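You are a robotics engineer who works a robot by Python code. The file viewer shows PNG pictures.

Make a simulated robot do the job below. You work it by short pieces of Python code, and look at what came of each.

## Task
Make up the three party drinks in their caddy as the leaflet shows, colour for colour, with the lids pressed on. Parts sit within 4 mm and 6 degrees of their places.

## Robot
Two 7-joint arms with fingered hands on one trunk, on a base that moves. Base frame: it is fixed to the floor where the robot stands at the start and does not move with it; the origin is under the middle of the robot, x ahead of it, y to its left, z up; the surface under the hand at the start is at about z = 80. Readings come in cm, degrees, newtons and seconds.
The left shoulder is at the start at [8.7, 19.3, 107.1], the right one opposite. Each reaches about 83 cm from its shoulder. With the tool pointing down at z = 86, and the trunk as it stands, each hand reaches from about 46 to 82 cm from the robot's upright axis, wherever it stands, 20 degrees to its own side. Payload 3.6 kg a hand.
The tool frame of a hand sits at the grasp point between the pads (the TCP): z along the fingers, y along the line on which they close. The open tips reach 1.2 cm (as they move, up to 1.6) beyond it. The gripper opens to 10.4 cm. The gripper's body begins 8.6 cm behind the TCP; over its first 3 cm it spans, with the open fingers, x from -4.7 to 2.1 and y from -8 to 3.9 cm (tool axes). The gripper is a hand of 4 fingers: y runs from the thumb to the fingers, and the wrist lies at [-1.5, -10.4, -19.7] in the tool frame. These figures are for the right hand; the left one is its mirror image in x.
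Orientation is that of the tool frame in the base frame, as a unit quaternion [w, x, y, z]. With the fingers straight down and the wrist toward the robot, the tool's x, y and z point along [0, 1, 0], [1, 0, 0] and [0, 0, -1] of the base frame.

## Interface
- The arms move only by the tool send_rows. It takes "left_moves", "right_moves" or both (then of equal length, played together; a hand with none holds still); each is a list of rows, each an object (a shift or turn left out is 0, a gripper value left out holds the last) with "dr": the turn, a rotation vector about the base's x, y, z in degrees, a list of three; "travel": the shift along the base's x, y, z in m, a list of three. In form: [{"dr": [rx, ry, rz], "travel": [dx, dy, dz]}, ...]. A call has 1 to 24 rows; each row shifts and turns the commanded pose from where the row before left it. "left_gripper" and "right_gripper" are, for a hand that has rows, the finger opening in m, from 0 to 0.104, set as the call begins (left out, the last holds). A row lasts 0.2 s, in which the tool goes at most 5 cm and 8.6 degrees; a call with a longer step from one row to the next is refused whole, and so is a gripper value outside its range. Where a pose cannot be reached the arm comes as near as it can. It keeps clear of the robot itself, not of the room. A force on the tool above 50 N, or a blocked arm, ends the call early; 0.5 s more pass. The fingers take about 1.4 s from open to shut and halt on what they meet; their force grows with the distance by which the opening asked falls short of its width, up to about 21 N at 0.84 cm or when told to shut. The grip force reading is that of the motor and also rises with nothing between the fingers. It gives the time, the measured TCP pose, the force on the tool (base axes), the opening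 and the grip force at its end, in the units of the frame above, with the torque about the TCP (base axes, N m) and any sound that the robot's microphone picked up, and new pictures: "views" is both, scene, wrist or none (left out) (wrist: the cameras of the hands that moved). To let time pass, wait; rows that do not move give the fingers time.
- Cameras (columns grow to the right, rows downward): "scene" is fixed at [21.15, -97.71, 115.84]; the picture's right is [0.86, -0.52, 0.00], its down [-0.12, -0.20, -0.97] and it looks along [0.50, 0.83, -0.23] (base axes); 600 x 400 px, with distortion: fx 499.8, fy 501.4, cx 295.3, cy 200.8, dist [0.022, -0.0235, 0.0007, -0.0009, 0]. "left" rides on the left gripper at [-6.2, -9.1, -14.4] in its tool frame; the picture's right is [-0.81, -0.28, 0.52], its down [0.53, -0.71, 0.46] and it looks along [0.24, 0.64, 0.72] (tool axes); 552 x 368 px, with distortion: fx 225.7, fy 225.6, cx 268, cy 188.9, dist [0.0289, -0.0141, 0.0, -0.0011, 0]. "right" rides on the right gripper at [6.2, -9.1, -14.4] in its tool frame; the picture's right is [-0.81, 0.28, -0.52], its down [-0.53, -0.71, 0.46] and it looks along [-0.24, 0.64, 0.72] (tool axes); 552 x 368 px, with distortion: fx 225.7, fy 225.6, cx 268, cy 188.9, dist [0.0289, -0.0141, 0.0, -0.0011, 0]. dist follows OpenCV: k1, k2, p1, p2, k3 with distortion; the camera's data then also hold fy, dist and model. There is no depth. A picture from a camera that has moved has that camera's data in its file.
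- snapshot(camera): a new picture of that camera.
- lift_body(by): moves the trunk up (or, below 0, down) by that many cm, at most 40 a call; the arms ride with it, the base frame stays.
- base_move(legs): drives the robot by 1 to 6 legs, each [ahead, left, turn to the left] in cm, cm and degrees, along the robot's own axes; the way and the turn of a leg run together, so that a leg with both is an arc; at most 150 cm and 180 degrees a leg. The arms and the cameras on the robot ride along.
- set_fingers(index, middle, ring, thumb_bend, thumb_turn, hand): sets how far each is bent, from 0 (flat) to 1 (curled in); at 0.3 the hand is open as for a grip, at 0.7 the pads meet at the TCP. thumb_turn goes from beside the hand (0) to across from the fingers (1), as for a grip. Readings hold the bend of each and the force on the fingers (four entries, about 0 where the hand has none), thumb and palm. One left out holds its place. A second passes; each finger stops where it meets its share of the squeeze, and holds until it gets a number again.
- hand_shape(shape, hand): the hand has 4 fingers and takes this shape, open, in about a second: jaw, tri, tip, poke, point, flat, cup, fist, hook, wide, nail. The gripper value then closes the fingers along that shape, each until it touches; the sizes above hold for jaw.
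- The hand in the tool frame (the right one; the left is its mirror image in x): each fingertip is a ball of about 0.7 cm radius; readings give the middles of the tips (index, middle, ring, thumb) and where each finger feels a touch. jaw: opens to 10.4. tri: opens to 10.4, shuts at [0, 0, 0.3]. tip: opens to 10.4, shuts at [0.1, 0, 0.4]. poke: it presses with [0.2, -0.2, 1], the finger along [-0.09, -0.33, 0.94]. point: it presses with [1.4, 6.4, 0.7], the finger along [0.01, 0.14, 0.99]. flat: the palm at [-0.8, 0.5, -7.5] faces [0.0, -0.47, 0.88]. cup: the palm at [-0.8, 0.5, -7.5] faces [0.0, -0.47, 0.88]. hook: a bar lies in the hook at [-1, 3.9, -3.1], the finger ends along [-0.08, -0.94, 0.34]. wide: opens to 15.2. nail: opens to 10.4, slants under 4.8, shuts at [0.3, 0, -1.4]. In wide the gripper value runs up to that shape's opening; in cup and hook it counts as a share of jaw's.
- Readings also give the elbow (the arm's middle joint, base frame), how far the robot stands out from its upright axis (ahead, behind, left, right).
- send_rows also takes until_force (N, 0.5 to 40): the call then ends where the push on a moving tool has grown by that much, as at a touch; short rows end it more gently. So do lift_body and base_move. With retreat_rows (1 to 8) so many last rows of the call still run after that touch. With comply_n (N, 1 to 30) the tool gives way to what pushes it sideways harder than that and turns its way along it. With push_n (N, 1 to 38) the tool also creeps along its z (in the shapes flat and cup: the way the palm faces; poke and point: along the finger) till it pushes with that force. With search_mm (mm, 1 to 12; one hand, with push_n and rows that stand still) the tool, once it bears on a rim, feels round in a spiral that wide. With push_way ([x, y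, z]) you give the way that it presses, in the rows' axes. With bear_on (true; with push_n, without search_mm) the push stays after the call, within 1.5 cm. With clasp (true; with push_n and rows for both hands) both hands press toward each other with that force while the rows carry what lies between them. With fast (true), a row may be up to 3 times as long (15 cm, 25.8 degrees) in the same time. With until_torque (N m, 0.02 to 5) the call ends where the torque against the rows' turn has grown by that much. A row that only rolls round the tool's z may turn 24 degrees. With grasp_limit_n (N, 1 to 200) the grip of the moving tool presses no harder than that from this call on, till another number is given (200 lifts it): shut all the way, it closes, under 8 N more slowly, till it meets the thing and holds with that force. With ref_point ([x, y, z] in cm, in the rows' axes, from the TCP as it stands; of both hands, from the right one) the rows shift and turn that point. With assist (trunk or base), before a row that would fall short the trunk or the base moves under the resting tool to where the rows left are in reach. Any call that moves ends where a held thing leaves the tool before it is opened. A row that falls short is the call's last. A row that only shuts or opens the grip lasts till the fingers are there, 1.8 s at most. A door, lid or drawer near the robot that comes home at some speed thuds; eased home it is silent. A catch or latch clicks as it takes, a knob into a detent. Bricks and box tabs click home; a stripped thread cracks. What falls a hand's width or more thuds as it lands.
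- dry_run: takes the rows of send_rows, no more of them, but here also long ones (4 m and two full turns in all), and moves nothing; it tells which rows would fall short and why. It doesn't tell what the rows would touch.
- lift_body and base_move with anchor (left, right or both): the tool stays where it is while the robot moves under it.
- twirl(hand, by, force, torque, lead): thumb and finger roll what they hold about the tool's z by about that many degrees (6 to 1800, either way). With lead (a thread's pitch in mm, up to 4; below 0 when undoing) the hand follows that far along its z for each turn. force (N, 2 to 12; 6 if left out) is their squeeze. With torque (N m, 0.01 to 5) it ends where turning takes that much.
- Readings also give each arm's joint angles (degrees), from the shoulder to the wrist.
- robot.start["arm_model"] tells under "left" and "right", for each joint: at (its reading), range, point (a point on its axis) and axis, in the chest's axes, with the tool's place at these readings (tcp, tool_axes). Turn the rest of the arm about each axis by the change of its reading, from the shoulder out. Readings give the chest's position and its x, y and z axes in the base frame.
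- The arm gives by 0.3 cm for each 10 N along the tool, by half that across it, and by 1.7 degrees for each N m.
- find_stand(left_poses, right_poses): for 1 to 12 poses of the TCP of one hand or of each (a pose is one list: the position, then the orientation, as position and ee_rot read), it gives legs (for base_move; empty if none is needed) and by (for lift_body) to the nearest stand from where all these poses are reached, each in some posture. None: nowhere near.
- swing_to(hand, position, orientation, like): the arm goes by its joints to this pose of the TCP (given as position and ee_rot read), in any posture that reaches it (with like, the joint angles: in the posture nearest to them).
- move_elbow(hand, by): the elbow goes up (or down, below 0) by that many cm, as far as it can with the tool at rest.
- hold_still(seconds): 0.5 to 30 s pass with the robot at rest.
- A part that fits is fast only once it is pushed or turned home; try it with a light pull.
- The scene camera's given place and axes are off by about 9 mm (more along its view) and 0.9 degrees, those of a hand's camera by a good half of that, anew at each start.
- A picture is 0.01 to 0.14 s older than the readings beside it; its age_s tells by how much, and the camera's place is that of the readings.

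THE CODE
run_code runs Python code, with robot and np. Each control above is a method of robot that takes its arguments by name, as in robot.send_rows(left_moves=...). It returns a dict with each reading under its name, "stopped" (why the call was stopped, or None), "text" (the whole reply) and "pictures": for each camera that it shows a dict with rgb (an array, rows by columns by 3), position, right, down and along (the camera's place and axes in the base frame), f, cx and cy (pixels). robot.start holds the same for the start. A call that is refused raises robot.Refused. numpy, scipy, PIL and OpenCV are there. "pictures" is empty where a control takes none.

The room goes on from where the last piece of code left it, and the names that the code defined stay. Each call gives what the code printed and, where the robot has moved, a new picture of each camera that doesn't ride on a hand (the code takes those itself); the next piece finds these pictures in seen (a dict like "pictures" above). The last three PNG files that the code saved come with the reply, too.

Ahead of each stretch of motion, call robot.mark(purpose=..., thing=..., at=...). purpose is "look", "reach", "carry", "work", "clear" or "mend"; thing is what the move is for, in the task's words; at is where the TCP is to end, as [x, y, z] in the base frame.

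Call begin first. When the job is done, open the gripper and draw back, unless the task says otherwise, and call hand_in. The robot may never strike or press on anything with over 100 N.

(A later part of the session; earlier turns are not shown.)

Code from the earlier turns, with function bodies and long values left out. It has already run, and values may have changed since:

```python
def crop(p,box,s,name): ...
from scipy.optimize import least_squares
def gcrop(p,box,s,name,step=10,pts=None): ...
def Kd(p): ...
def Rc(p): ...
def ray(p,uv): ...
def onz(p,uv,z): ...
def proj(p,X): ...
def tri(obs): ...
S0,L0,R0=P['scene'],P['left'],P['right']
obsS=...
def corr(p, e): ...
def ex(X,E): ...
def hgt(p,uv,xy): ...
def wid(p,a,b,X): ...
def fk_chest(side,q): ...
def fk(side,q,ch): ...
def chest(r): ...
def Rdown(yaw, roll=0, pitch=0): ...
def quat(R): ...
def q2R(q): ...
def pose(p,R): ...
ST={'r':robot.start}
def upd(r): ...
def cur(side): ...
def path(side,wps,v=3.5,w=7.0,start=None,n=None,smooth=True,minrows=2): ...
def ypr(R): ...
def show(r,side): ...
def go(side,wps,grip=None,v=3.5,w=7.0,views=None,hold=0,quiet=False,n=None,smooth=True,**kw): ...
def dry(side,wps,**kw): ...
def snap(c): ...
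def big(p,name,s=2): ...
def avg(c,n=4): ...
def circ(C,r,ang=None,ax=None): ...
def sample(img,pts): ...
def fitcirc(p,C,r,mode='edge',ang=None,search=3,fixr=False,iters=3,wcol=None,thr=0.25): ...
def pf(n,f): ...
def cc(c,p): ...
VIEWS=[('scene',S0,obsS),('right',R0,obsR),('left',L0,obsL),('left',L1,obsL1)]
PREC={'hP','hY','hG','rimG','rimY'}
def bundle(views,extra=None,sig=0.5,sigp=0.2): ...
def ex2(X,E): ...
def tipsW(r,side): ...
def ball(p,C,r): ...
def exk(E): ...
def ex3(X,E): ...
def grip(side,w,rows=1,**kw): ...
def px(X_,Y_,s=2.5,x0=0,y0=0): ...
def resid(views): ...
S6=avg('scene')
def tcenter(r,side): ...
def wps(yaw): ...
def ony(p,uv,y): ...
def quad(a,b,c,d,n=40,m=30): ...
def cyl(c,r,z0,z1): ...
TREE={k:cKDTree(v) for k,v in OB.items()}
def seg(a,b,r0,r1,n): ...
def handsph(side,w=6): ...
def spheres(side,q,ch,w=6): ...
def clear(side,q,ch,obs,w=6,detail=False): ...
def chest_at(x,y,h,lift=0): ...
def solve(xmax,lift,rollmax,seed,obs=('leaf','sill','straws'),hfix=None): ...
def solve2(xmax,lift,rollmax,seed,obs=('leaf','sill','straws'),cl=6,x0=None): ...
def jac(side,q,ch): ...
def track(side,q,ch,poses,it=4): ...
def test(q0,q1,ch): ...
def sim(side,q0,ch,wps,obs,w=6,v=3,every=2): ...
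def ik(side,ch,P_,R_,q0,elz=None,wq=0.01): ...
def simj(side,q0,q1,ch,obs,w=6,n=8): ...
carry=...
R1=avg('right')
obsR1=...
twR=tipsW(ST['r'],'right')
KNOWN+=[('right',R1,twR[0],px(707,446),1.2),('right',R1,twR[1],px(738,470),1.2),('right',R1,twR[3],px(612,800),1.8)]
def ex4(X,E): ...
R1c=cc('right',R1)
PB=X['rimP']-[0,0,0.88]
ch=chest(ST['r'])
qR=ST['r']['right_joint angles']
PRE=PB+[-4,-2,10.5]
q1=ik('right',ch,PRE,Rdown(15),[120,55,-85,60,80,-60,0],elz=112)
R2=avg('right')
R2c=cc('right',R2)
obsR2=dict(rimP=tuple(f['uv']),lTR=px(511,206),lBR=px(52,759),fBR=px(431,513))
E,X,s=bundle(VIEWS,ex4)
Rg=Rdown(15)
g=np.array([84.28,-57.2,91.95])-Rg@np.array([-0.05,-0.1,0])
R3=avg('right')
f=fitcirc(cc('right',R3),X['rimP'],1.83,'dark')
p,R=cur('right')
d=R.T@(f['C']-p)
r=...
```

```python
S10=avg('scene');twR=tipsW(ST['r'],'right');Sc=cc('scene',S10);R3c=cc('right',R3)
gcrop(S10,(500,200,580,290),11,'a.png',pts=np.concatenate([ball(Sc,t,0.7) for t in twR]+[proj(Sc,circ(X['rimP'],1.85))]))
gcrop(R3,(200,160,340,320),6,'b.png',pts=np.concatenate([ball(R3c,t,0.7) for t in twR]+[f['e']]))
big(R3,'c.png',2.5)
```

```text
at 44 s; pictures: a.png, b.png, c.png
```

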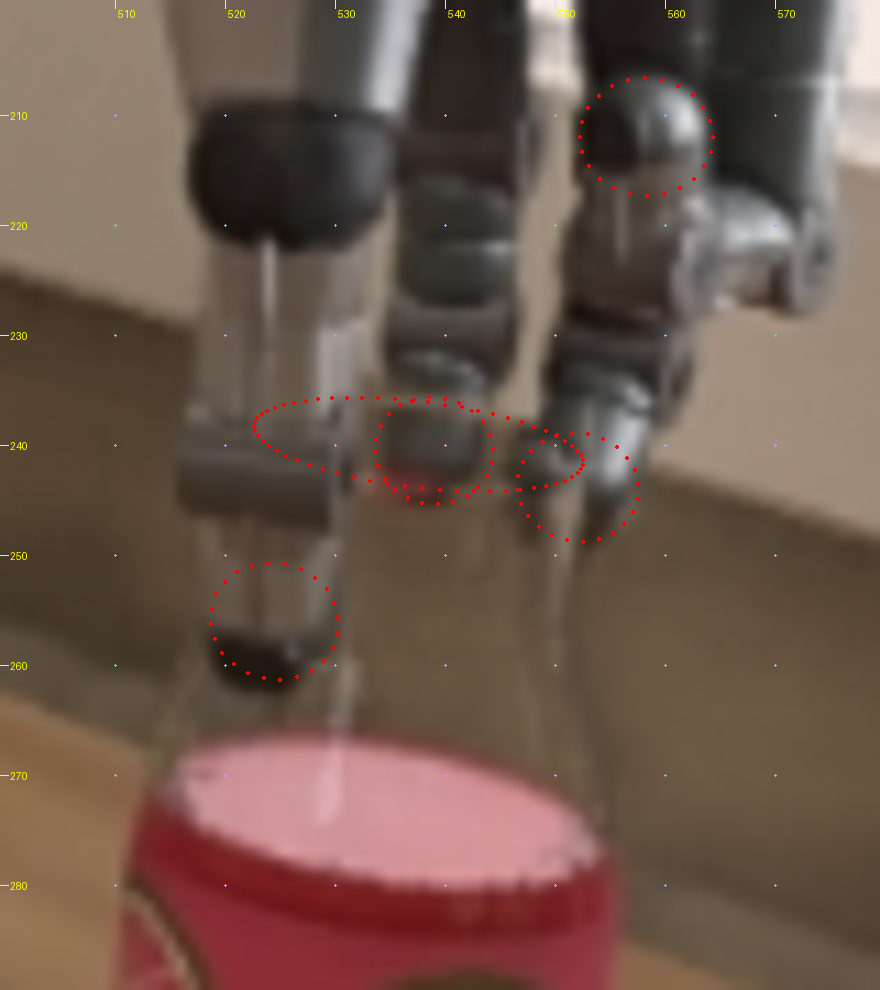

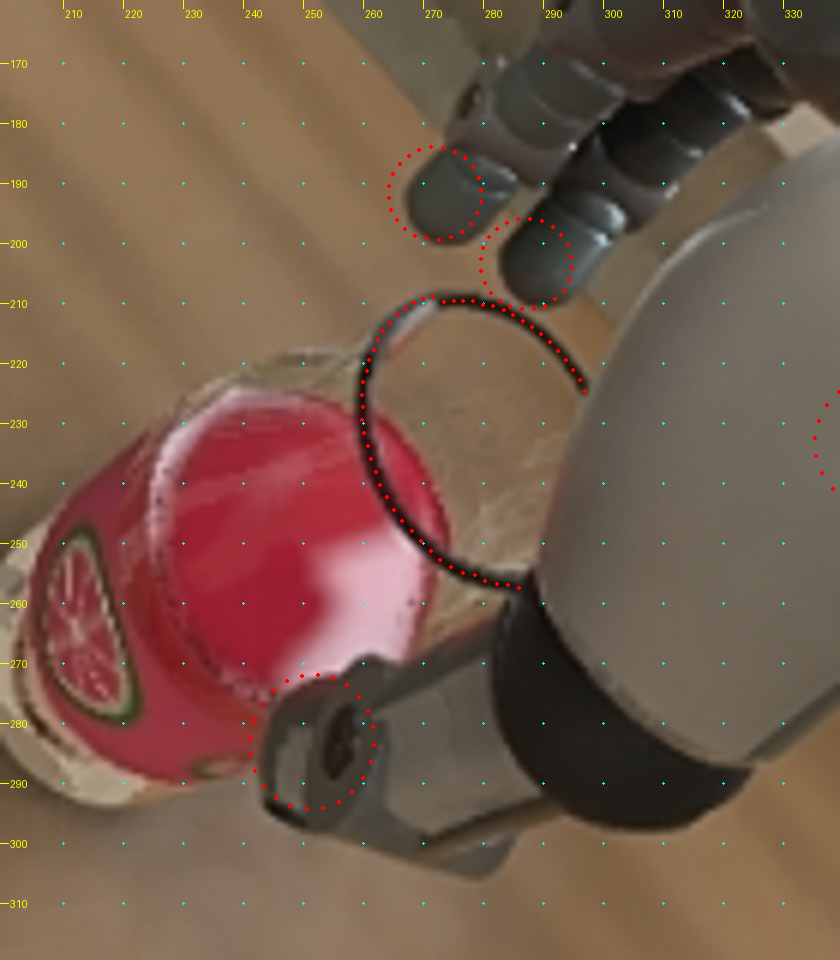

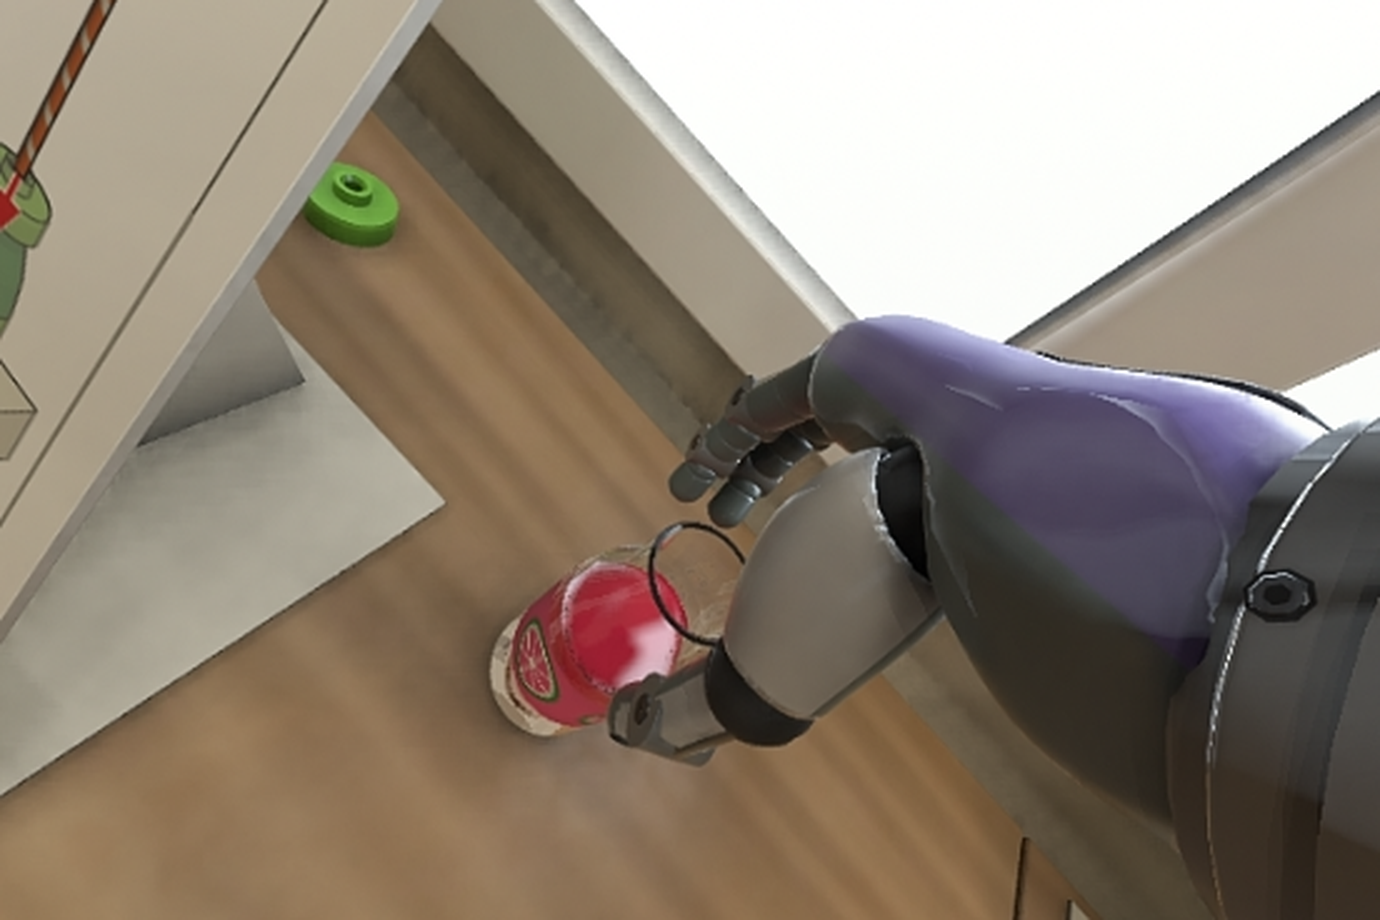

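```python
obsR3=dict(rimP=tuple(f['uv']),fBR=px(445,503),lidG=px(351.5,181.5),gus=px(304,381))
obsS['lidG']=(449.2,247.8);obsS['gus']=(445.6,279.8)
VIEWS.append(('right',R3,obsR3))
KNOWN+=[('right',R3,twR[0],(273.8,192.7),0.8),('right',R3,twR[1],(289.6,203.4),0.8),('scene',S0,twR[0],(538.8,240.0),0.6),('scene',S0,twR[1],(552.3,243.3),0.6),('scene',S0,twR[2],(557.9,212.0),0.6),('scene',S0,twR[3],(523.9,256.3),0.7)]
E,X,s=bundle(VIEWS,ex4);CAL=E;print(E,np.sqrt(np.mean(s.fun**2)));resid(VIEWS);print(np.array(exk(E)))
for n in ['rimP','lidG','gus','hP']: print(n,X[n])
p,R=cur('right');print('rim in tool',R.T@(X['rimP']-p))
r=grip('right',0,grasp_limit_n=16);print(tcenter(r,'right'))
```

```text
{'scene': array([ 0.54,  0.48,  1.65, -0.45, -0.41,  0.77]), 'left': array([0.2 , 0.06, 0.19, 0.1 , 0.3 , 0.22]), 'right': array([-0.48, -0.08,  0.01,  0.12,  0.17, -0.39])} 0.5798463616480094
  view 4 left lidP [-2.24  0.22]
[-0.19  0.02  0.34 -0.22 -0.69 -0.42  0.86 -0.47  0.31 -0.21 -0.02  0.32  0.41  0.01 -0.61 -0.03  0.08  1.43  1.22  1.25  1.76 -1.29 -0.75 -0.77 -1.57  0.46
  0.07  0.53 -0.62  0.57  0.46 -0.32  0.71 -0.69]
rimP [ 84.26 -57.22  92.82]
lidG [ 95.3  -32.05  82.21]
gus [ 86.11 -39.96  80.4 ]
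hP [54.43 -2.65 83.95]
rim in tool [-0.16 -0.17 -1.  ]
t 46.2 stopped None | pos [84.39, -56.99, 91.82] yaw,tilt (np.float64(15.1), np.float64(0.2)) F [-0.6, 0.3, 0.1] T [0.0, -0.01, 0.03] w 3.11 gf 11.3
   q [122.1, 56.3, -75.5, 55.6, 92.9, -64.4, -18.0] elbow [46.52, -57.73, 106.72] ff [4.1, 4.2, 0.0, 0.1, 7.6, 0.0] chest [24.92, -14.01, 108.3] base [17.93, -13.93, 0.3]
   tips [[0.93, 1.86, 0.4], [-0.87, 2.11, 0.46], [-2.48, -0.71, -5.58], [-0.02, -2.65, 0.29]]
   left_mean force [0.1, 0.13, 0.16]
   right_mean force [0.07, 0.18, 0.15]
   right_touch [[0.69, 1.51, 0.36], [-0.72, 1.73, 0.33], None, [-0.04, -2.08, 0.25]]
   right joints allow a turn about the tool's z of [110.0, -20.0]
(array([-0.29, -0.16]), np.float64(1.9371371185158672))
at 46 s; pictures: scene
```

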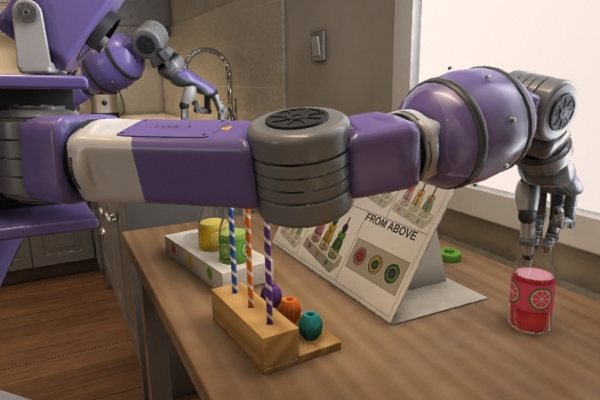

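```python
ch=chest(ST['r']);qR=ST['r']['right_joint angles'];p,R=cur('right')
Rg=Rdown(42);offP=np.array([-0.25,-0.15,0]);tgt=X['hP']-Rg@offP;tgt[2]=96.8
carry=[(p+[0,0,2.5],None),(p+[-9,0,7.5],None),([65,-46,100.5],Rdown(20)),([64.7,-25,100.5],Rdown(30)),([64,-9,100],Rdown(38)),([58.5,-2.2,98.5],Rg),(tgt,Rg)]
q=sim('right',qR,ch,carry+[(tgt-[0,0,4],None)],('leaf','straws','caddyb'),every=2)
_,ps=path('right',carry,v=3)
for P_,R_ in ps[::2]:
    bt=cyl(P_,2.8,P_[2]-11.8,P_[2]-3)
    print(P_.round(0),{k:round(float(TREE[k].query(bt)[0].min()),1) for k in ('leaf','straws','caddyb')},end='; ')
dry('right',carry+[(tgt-[0,0,4],None)])
```

```text
0 [ 84. -57.  92.] err 0.0 [122.  56. -76.  56.  93. -64. -18.] el [ 46. -58. 107.] {'leaf': (6.7, 35), 'straws': (5.4, 41), 'caddyb': (25.2, 38), 'table': (12.0, 0)}
2 [ 84. -57.  96.] err 0.0 [126.  57. -75.  56.  92. -69. -17.] el [ 46. -58. 109.] {'leaf': (7.2, 28), 'straws': (6.3, 41), 'caddyb': (25.4, 38), 'table': (15.8, 0)}
4 [ 78. -57.  99.] err 0.0 [129.  68. -74.  75.  92. -73.  -9.] el [ 41. -61. 109.] {'leaf': (6.5, 5), 'straws': (9.9, 40), 'caddyb': (25.9, 37), 'table': (18.8, 0)}
6 [ 72. -56. 100.] err 0.0 [129.  78. -73.  89.  94. -75.  -4.] el [ 36. -63. 109.] {'leaf': (6.2, 3), 'straws': (12.6, 40), 'caddyb': (25.9, 37), 'table': (19.8, 0)}
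8 [ 67. -51. 100.] err 0.0 [130.  84. -72. 106.  94. -76.   5.] el [ 33. -64. 109.] {'leaf': (6.5, 0), 'straws': (13.8, 35), 'caddyb': (25.9, 37), 'table': (20.4, 0)}
10 [ 65. -46. 100.] err 0.0 [131.  84. -72. 117.  93. -76.  15.] el [ 33. -64. 109.] {'leaf': (8.0, 8), 'straws': (10.7, 25), 'caddyb': (25.4, 0), 'table': (20.6, 0)}
12 [ 65. -41. 100.] err 0.0 [132.  79. -72. 122.  91. -77.  22.] el [ 35. -63. 109.] {'leaf': (8.5, 8), 'straws': (10.7, 25), 'caddyb': (20.5, 0), 'table': (20.6, 0)}
14 [ 65. -35. 100.] err 0.0 [133.  71. -72. 125.  88. -77.  31.] el [ 39. -62. 110.] {'leaf': (8.9, 8), 'straws': (10.2, 46), 'caddyb': (15.7, 0), 'table': (20.6, 0)}
16 [ 65. -28. 100.] err 0.0 [133.  61. -73. 126.  85. -78.  39.] el [ 44. -59. 111.] {'leaf': (9.4, 8), 'straws': (8.5, 40), 'caddyb': (10.6, 21), 'table': (20.6, 0)}
18 [ 65. -22. 100.] err 0.0 [134.  50. -74. 125.  83. -79.  46.] el [ 48. -55. 112.] {'leaf': (9.9, 8), 'straws': (6.4, 41), 'caddyb': (6.6, 21), 'table': (20.6, 0)}
20 [ 64. -16. 100.] err 0.0 [135.  40. -76. 122.  80. -79.  51.] el [ 52. -51. 113.] {'leaf': (10.4, 8), 'straws': (5.1, 41), 'caddyb': (5.0, 21), 'table': (20.4, 0)}
22 [ 64. -10. 100.] err 0.0 [135.  29. -77. 118.  78. -79.  54.] el [ 55. -46. 113.] {'leaf': (11.0, 8), 'straws': (5.3, 40), 'caddyb': (5.3, 21), 'table': (20.2, 0)}
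24 [62. -5. 99.] err 0.0 [136.  20. -79. 115.  75. -79.  59.] el [ 56. -41. 114.] {'leaf': (12.9, 8), 'straws': (5.2, 40), 'caddyb': (4.2, 21), 'table': (19.6, 0)}
26 [57. -2. 98.] err 0.0 [136.  15. -79. 121.  73. -80.  67.] el [ 57. -38. 114.] {'leaf': (17.1, 8), 'straws': (5.3, 40), 'caddyb': (3.8, 21), 'table': (18.2, 0)}
28 [54. -2. 94.] err 0.0 [134.  14. -83. 128.  68. -81.  75.] el [ 57. -38. 113.] {'leaf': (17.6, 8), 'straws': (4.4, 40), 'caddyb': (3.6, 22), 'table': (14.5, 0)}
29 [54. -2. 93.] err 0.0 [132.  14. -85. 128.  65. -80.  76.] el [ 57. -38. 112.] {'leaf': (16.8, 8), 'straws': (3.8, 40), 'caddyb': (3.4, 25), 'table': (12.9, 0)}
[ 84. -57.  92.] {'leaf': 11.7, 'straws': 34.4, 'caddyb': 42.1}; [ 84. -57.  96.] {'leaf': 9.9, 'straws': 33.8, 'caddyb': 41.8}; [ 78. -57.  99.] {'leaf': 6.9, 'straws': 28.3, 'caddyb': 38.5}; [ 73. -56. 100.] {'leaf': 6.1, 'straws': 23.1, 'caddyb': 35.3}; [ 68. -52. 100.] {'leaf': 3.4, 'straws': 16.9, 'caddyb': 29.4}; [ 65. -46. 100.] {'leaf': 3.9, 'straws': 13.1, 'caddyb': 23.4}; [ 65. -41. 100.] {'leaf': 4.3, 'straws': 12.9, 'caddyb': 18.4}; [ 65. -35. 100.] {'leaf': 4.7, 'straws': 12.8, 'caddyb': 13.0}; [ 65. -29. 100.] {'leaf': 5.1, 'straws': 13.6, 'caddyb': 8.2}; [ 65. -23. 100.] {'leaf': 5.6, 'straws': 16.1, 'caddyb': 4.4}; [ 64. -17. 100.] {'leaf': 6.0, 'straws': 20.1, 'caddyb': 3.7}; [ 64. -11. 100.] {'leaf': 6.5, 'straws': 24.4, 'caddyb': 3.6}; [ 63.  -6. 100.] {'leaf': 7.8, 'straws': 28.5, 'caddyb': 3.7}; [58. -2. 98.] {'leaf': 11.5, 'straws': 30.3, 'caddyb': 3.8}; [54. -2. 97.] {'leaf': 14.3, 'straws': 29.2, 'caddyb': 2.9}; 24 every row is in reach
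right fingertips at the last pose, as now bent (base frame): [[55.2, -0.3, 92.5], [56.6, -1.5, 92.5], [55.4, -4.6, 98.7], [52.4, -4.1, 92.6]]
at 46 s; pictures: scene
```

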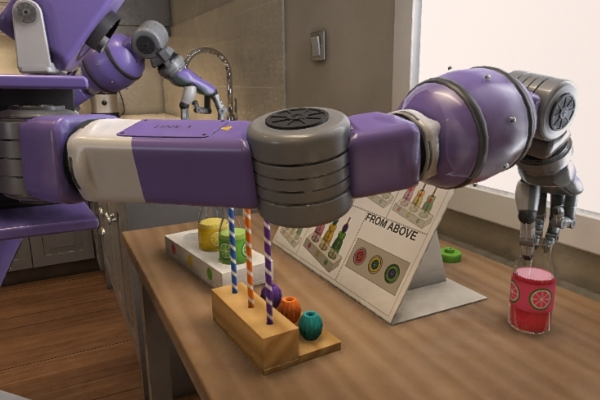

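```python
rows,ps=path('right',carry,v=3);print(len(rows))
robot.mark(purpose='carry',thing='pink bottle',at=[tgt[0],tgt[1],93.0])
k=15
r=upd(robot.send_rows(right_moves=rows[:k]));show(r,'right')
if r['stopped'] is None and r['right_elbow'][2]>109 and r['right_grip_width']>2.5:
    r=upd(robot.send_rows(right_moves=rows[k:]));show(r,'right')
    R4=avg('right');R4c=cc('right',R4);S11=avg('scene');Sc=cc('scene',S11)
    print(tcenter(r,'right'))
    p,R=cur('right');b=p+R@np.array([-0.25,-0.15,11.7]);print('foot',b,X['hP'])
    gcrop(R4,(170,200,290,310),9,'a.png',pts=np.r_[proj(R4c,circ(X['hP'],2.93)),proj(R4c,circ(b,2.8,np.arange(0,360,10)))])
    gcrop(S11,(165,185,230,260),14,'b.png',pts=np.r_[proj(Sc,circ(X['hP'],2.93)),proj(Sc,circ(b,2.8,np.arange(0,360,10)))])
    big(R4,'c.png',2.5)
```

```text
28
t 49.7 stopped None | pos [64.81, -32.22, 100.6] yaw,tilt (np.float64(26.7), np.float64(0.3)) F [-0.5, 0.3, -3.2] T [0.01, -0.01, -0.02] w 2.86 gf 15.7
   q [137.2, 67.0, -76.3, 125.6, 88.3, -76.9, 34.9] elbow [40.95, -60.72, 110.63] ff [7.6, 8.2, 0.1, 0.1, 15.0, 0.1] chest [25.03, -14.02, 107.89] base [17.93, -13.93, 0.3]
   tips [[0.93, 1.86, 0.4], [-0.9, 2.14, 0.38], [-2.47, -0.47, -6.42], [0.14, -2.5, 0.32]]
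   right_touch [[0.68, 1.54, 0.41], [-0.71, 1.71, 0.44], None, [0.02, -1.99, 0.3]]
   right joints allow a turn about the tool's z of [150.0, -190.0]
t 52.8 stopped None | pos [54.36, -2.25, 96.98] yaw,tilt (np.float64(41.8), np.float64(0.5)) F [0.5, -0.2, -2.5] T [-0.02, 0.0, 0.0] w 2.86 gf 16.0
   q [139.1, 13.7, -82.0, 126.3, 72.6, -79.9, 74.9] elbow [56.32, -37.57, 115.51] ff [7.6, 8.2, 0.0, 0.0, 14.9, 0.0] chest [24.84, -14.04, 108.26] base [17.93, -13.93, 0.3]
   tips [[0.93, 1.86, 0.4], [-0.9, 2.14, 0.38], [-2.64, -0.37, -6.59], [0.03, -2.42, 0.29]]
   right_touch [[0.76, 1.65, 0.4], [-0.71, 1.67, 0.35], None, [-0.06, -1.94, 0.24]]
   right joints allow a turn about the tool's z of [120.0, -200.0]
(array([ 0.  , -0.07]), np.float64(1.8756053045560648))
foot [54.5  -2.57 85.28] [54.43 -2.65 83.95]
at 53 s; pictures: scene, a.png, b.png, c.png
```

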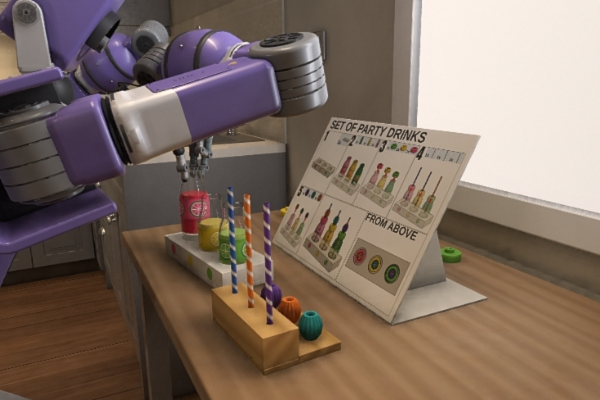

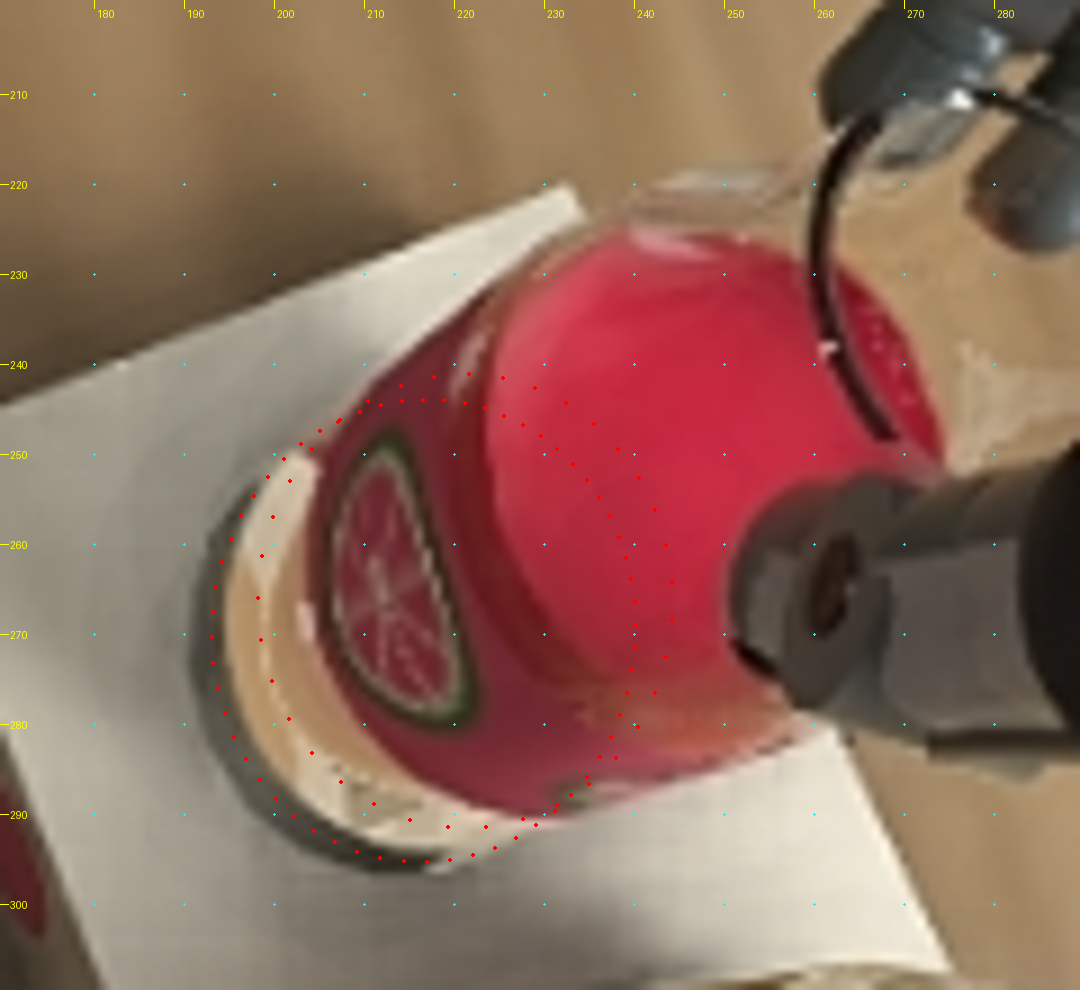

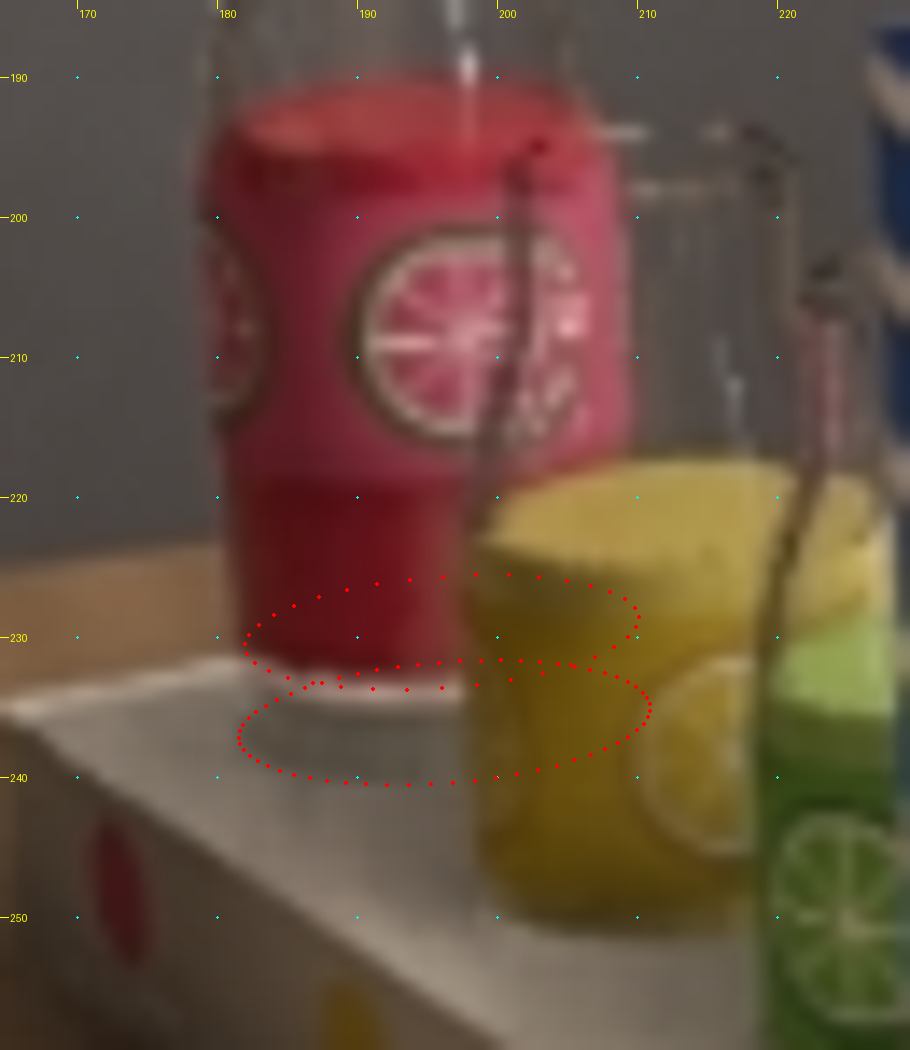

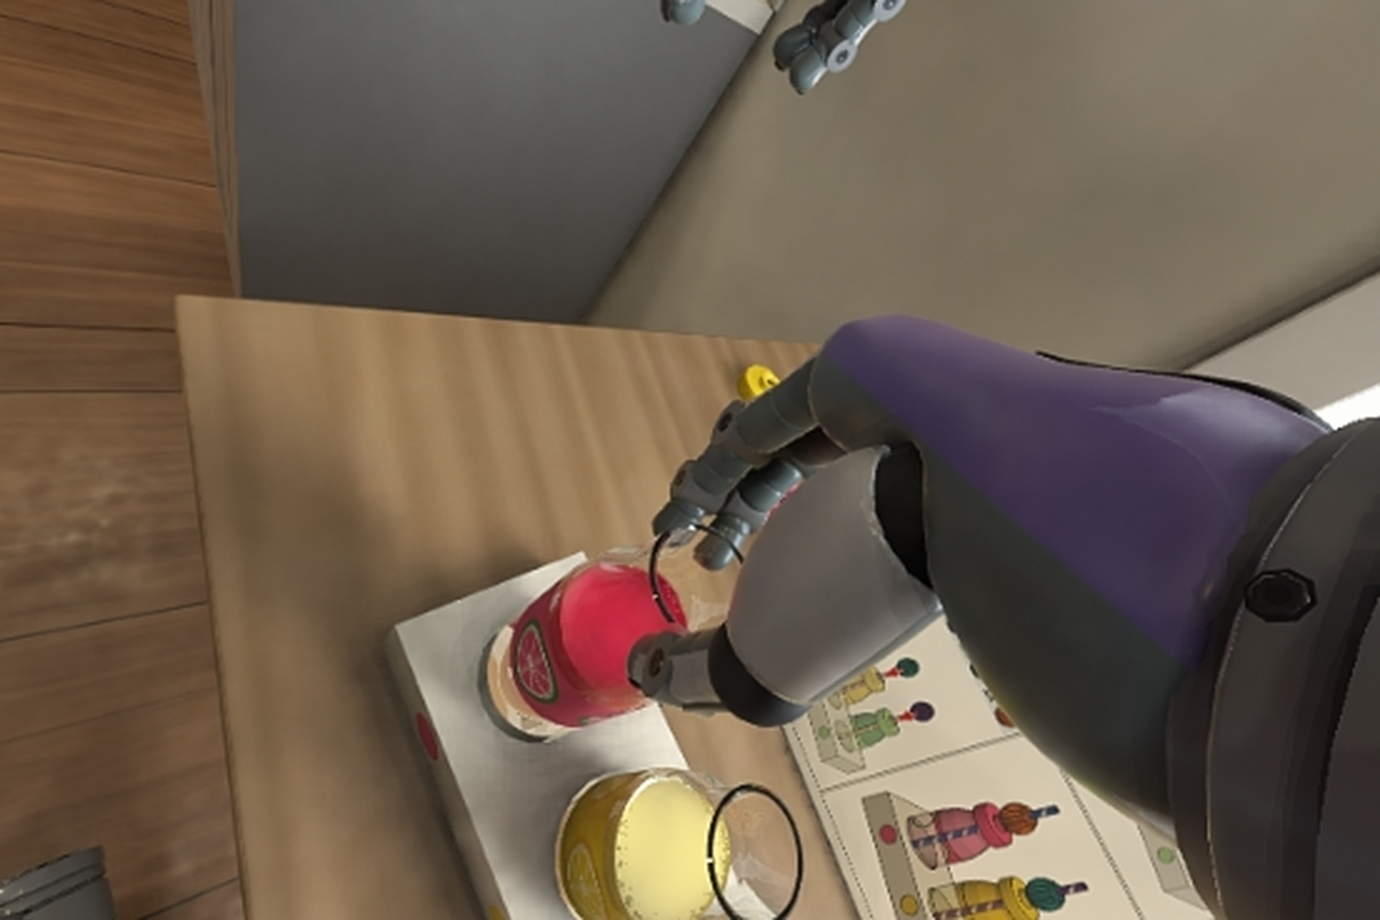

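```python
def fitpts(p,pts,C,r,fixr=True):
    W=np.array([onz(p,uv,C[2]) for uv in pts])[:,:2]
    s=least_squares(lambda x:np.linalg.norm(W-x[:2],axis=1)-(r if fixr else x[2]),[C[0],C[1],r]);return s.x,np.abs(s.fun).max()
hp=[px(*a,9,170,200) for a in [(255,485),(215,535),(197,590),(189,650),(200,730),(240,800),(300,847),(360,868),(420,873)]]
ft=[px(*a,9,170,200) for a in [(283,455),(245,510),(226,580),(226,660),(252,740),(300,798),(370,838),(440,852),(500,840)]]
print('hole',fitpts(R4c,hp,X['hP'],2.93),'foot',fitpts(R4c,ft,[54.4,-2.6,85.1],2.8),fitpts(R4c,ft,[54.4,-2.6,85.4],2.8))
f=fitcirc(R4c,X['hP'],2.93,ang=np.arange(110,260,5),fixr=True,search=3.5,wcol=[1,1,1]);pf('hP',f)
fY=fitcirc(R4c,onz(R4c,px(755,853),93.95),1.83,'dark');pf('rimY in caddy',fY)
obsR4=dict(cFL=px(394,627),cBL=px(582,552),dP=px(427,736),hP=tuple(f['uv']))
for n in obsR4: print(n,proj(R4c,X[n])[0]-obsR4[n])
```

```text
hole (array([54.14, -2.68,  2.93]), np.float64(0.06142723029051966)) foot (array([54.08, -2.61,  2.8 ]), np.float64(0.043261558824116975)) (array([53.99, -2.61,  2.8 ]), np.float64(0.026049830680250796))
hP [54.14 -2.66 83.95] r 2.93 uv [215.75 269.25] res 0.14 28
rimY in caddy [ 54.55 -10.75  93.95] r 1.813 uv [302.13 341.11] res 0.11 57
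cFL [ 3.35 -1.91]
cBL [ 2.01 -1.47]
dP [ 2.45 -1.33]
hP [ 2.19 -1.04]
at 53 s; pictures: none, as the robot has not moved
```

```python
VIEWS.append(('right',R4,obsR4))
p,R=cur('right')
r=go('right',[(p+[0.1,-0.04,-0.6],None),(p+[0.1,-0.04,-4.4],None)],v=0.6,until_force=4)
```

```text
t 55.7 stopped stopped in row 9 (right hand): the force on the tool changed by as much as was asked; the commanded pose now lies on the row's line, as far along as the tool got | pos [54.43, -2.32, 93.05] yaw,tilt (np.float64(41.8), np.float64(0.4)) F [-0.2, 1.3, -1.7] T [-0.01, -0.02, 0.01] w 2.86 gf 15.5
   q [135.3, 13.6, -87.0, 128.1, 65.7, -78.1, 77.2] elbow [56.9, -38.03, 113.35] ff [7.9, 8.4, 0.1, 0.0, 15.5, 0.1] chest [24.82, -14.05, 108.26] base [17.93, -13.93, 0.3]
   tips [[0.91, 1.88, 0.36], [-0.9, 2.14, 0.38], [-2.64, -0.37, -6.59], [0.03, -2.42, 0.29]]
   right_touch [[0.77, 1.56, 0.37], [-0.8, 1.71, 0.35], None, [-0.02, -2.0, 0.26]]
   right joints allow a turn about the tool's z of [120.0, -220.0]
   stopped in row 9 (right hand) the force on the tool changed by as much as was asked; the commanded pose now lies on the row's line, as far along as the tool got
at 56 s; pictures: scene
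```

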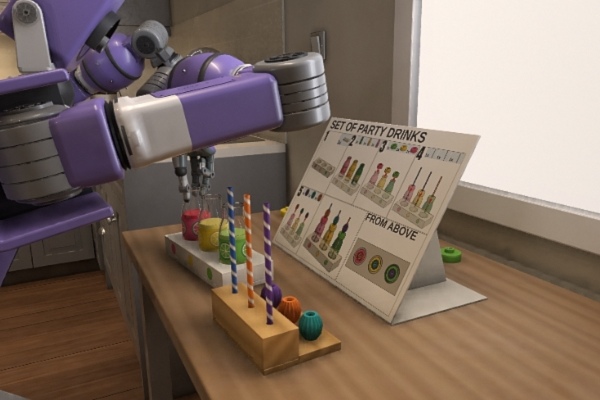

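```python
S12=avg('scene')
gcrop(S12,(0,0,260,300),4,'a.png',step=20)
gcrop(S6,(0,0,260,300),4,'b.png',step=20)
gcrop(S10,(0,0,260,300),4,'c.png',step=20)
```

```text
at 56 s; pictures: a.png, b.png, c.png
```

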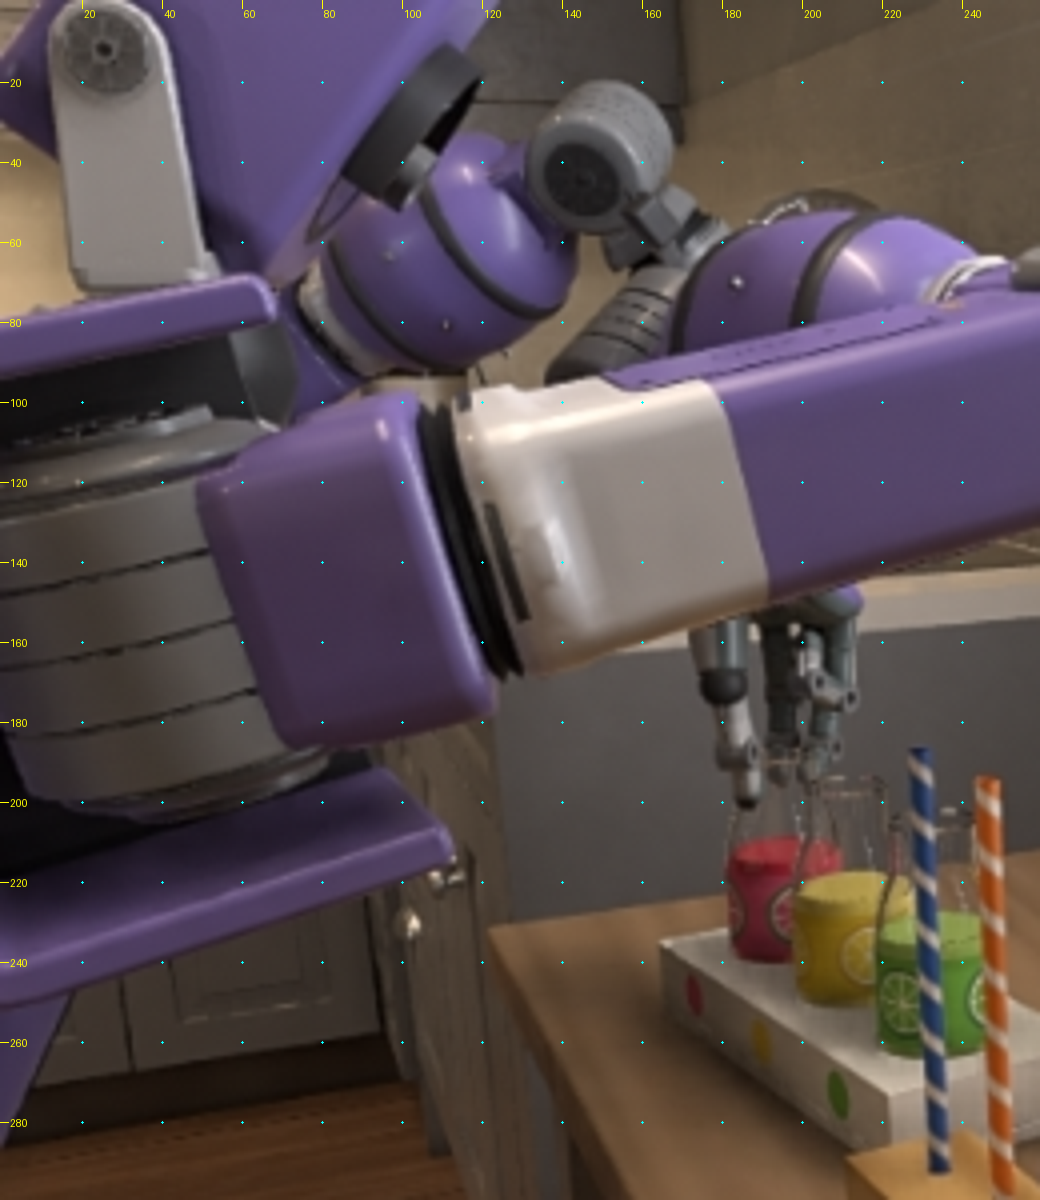

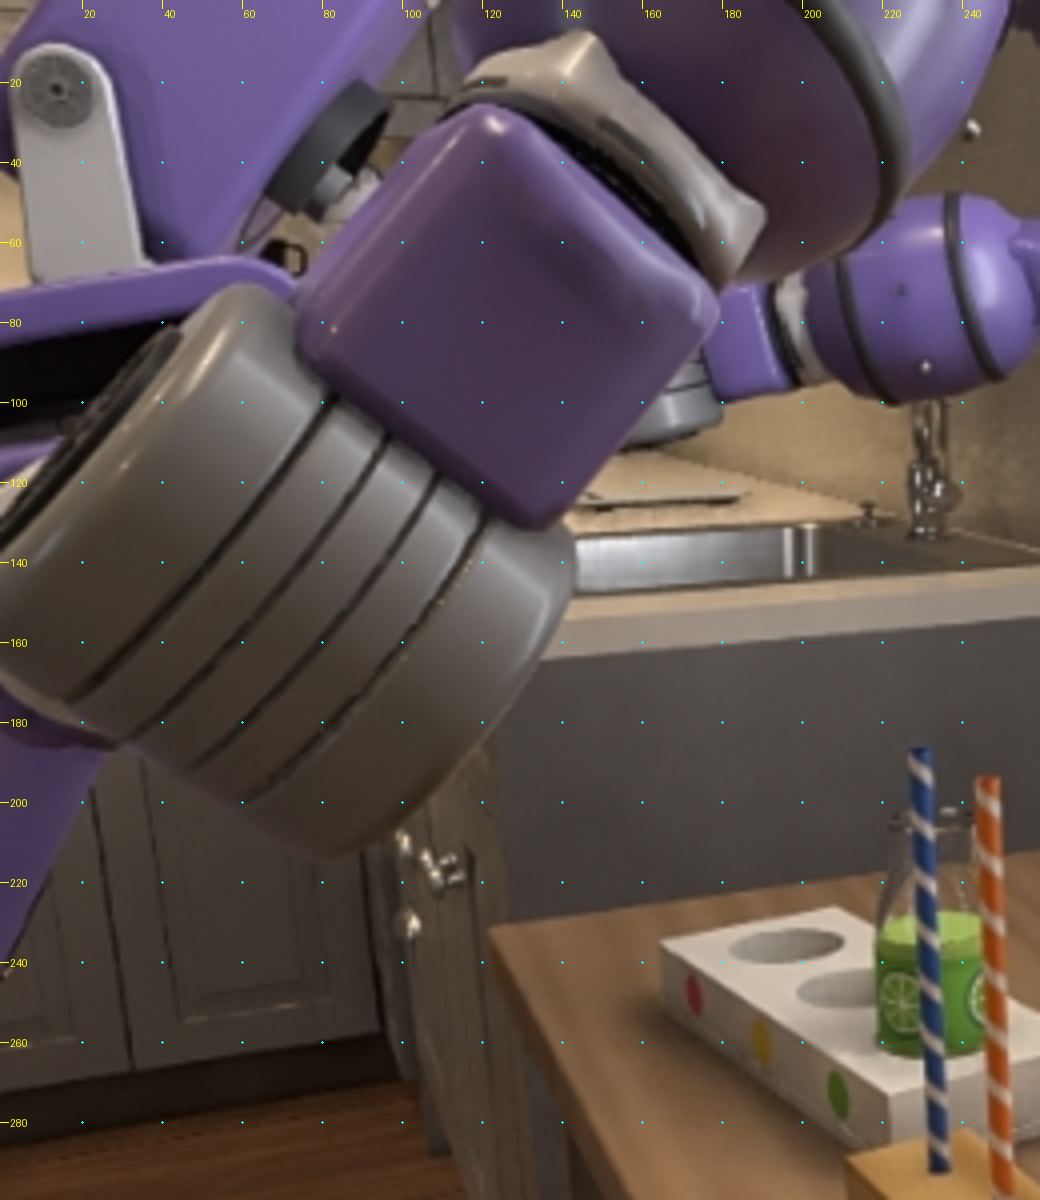

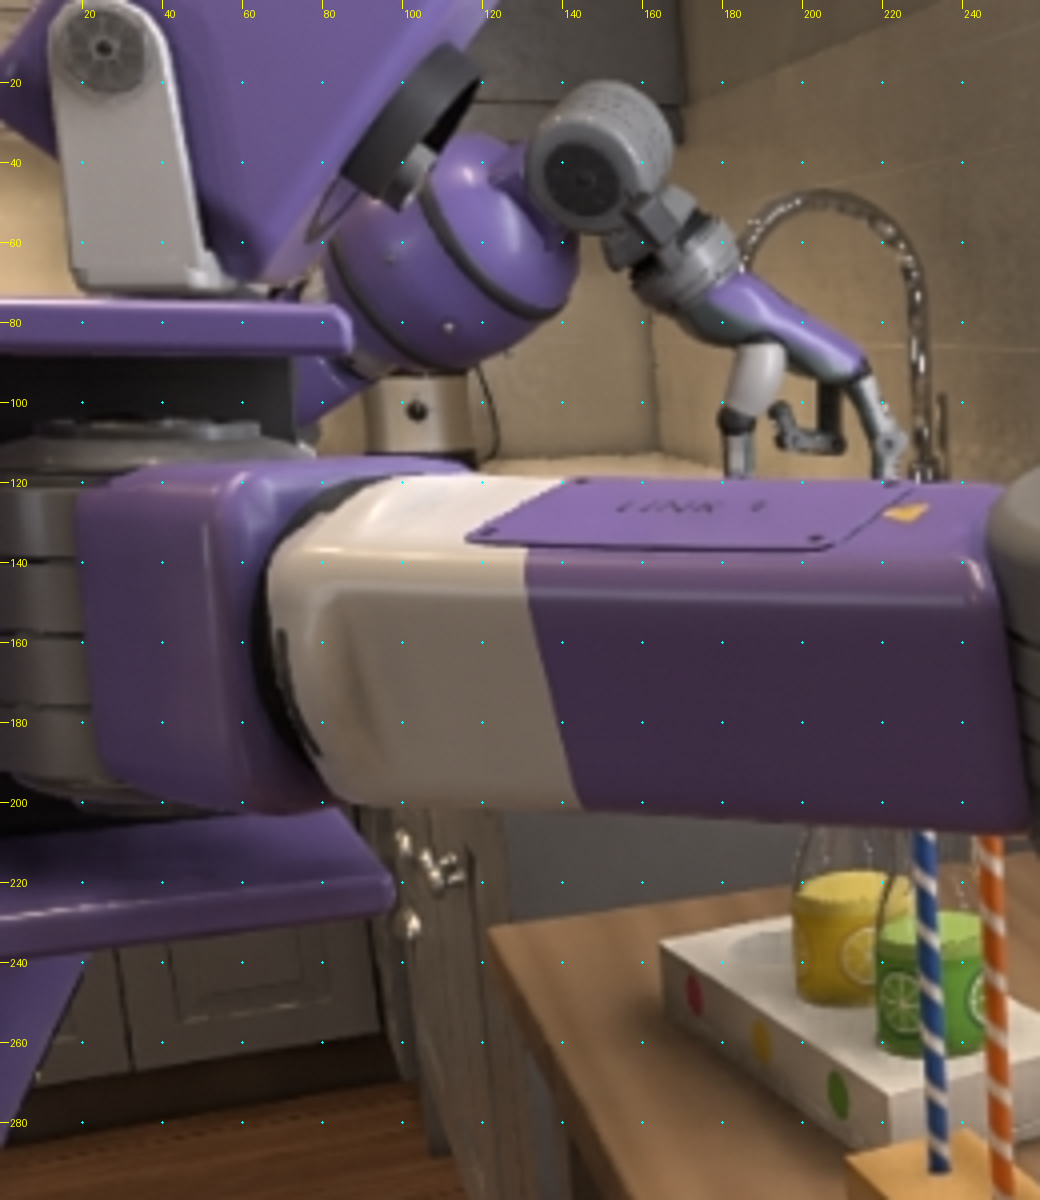

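```python
E,X,s=bundle(VIEWS,ex4);CAL=E;print(E,np.sqrt(np.mean(s.fun**2)));resid(VIEWS)
for n in ['hP','hY','hG','lidG','lidP','lidY']: print(n,X[n])
Sc=cc('scene',S10)
sh=np.array([24.91+1.65,-14-19.26,108.3-1.13])
for uv in [(98,222),(87,81)]:
    for yb in (-23,-25,-27): print(uv,yb,ony(Sc,uv,-14+yb)-sh)
print(ony(Sc,(83,202),-14-12.5)-sh)
print('upper arm',ony(Sc,(140,201),-52.5),ony(Sc,(140,150),-52.5),'elbow',ony(Sc,(300,226),-60),ony(Sc,(300,108),-55))
print('barrel',hgt(Sc,(470,68),[64,-59]),hgt(Sc,(470,188),[64,-59]))
ch=chest(ST['r']);print(fk('right',[122.1,56.3,-75.5,55.6,92.9,-64.4,-18.0],ch)[2])
gcrop(S10,(230,40,600,280),3.5,'a.png',step=20)
```

```text
{'scene': array([ 0.6 ,  0.46,  1.63, -0.47, -0.45,  0.77]), 'left': array([0.23, 0.07, 0.17, 0.09, 0.28, 0.19]), 'right': array([-0.45, -0.08,  0.02,  0.16,  0.18, -0.44])} 0.5970736502781727
  view 4 left lidP [-2.19  0.11]
  view 10 right cFL [ 2.08 -0.83]
hP [54.39 -2.68 83.94]
hY [ 54.99 -10.83  83.96]
hG [ 55.64 -19.    83.96]
lidG [ 95.31 -32.02  82.19]
lidP [79.94  2.28 82.04]
lidY [85.06 12.98 82.13]
(98, 222) -23 [ 4.55 -3.74 -8.11]
(98, 222) -25 [ 4.26 -5.74 -7.58]
(98, 222) -27 [ 3.97 -7.74 -7.05]
(87, 81) -23 [ 5.08 -3.74  7.7 ]
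(87, 81) -25 [ 4.77 -5.74  7.71]
(87, 81) -27 [ 4.46 -7.74  7.71]
[ 4.51  6.76 -7.9 ]
upper arm [ 32.52 -52.5  104.53] [ 32.92 -52.5  109.04] elbow [ 44.55 -60.   102.09] [ 47.74 -55.   112.11]
barrel [ 65.04 -60.22 115.61] [ 65.55 -60.87 103.09]
[[ 26.5  -26.51 107.13]
 [ 26.51 -33.31 107.13]
 [ 31.72 -41.08 106.94]
 [ 46.24 -57.65 107.14]
 [ 55.31 -60.77 108.3 ]
 [ 74.6  -61.25 111.63]
 [ 77.8  -60.37 107.24]]
at 56 s; pictures: a.png
```

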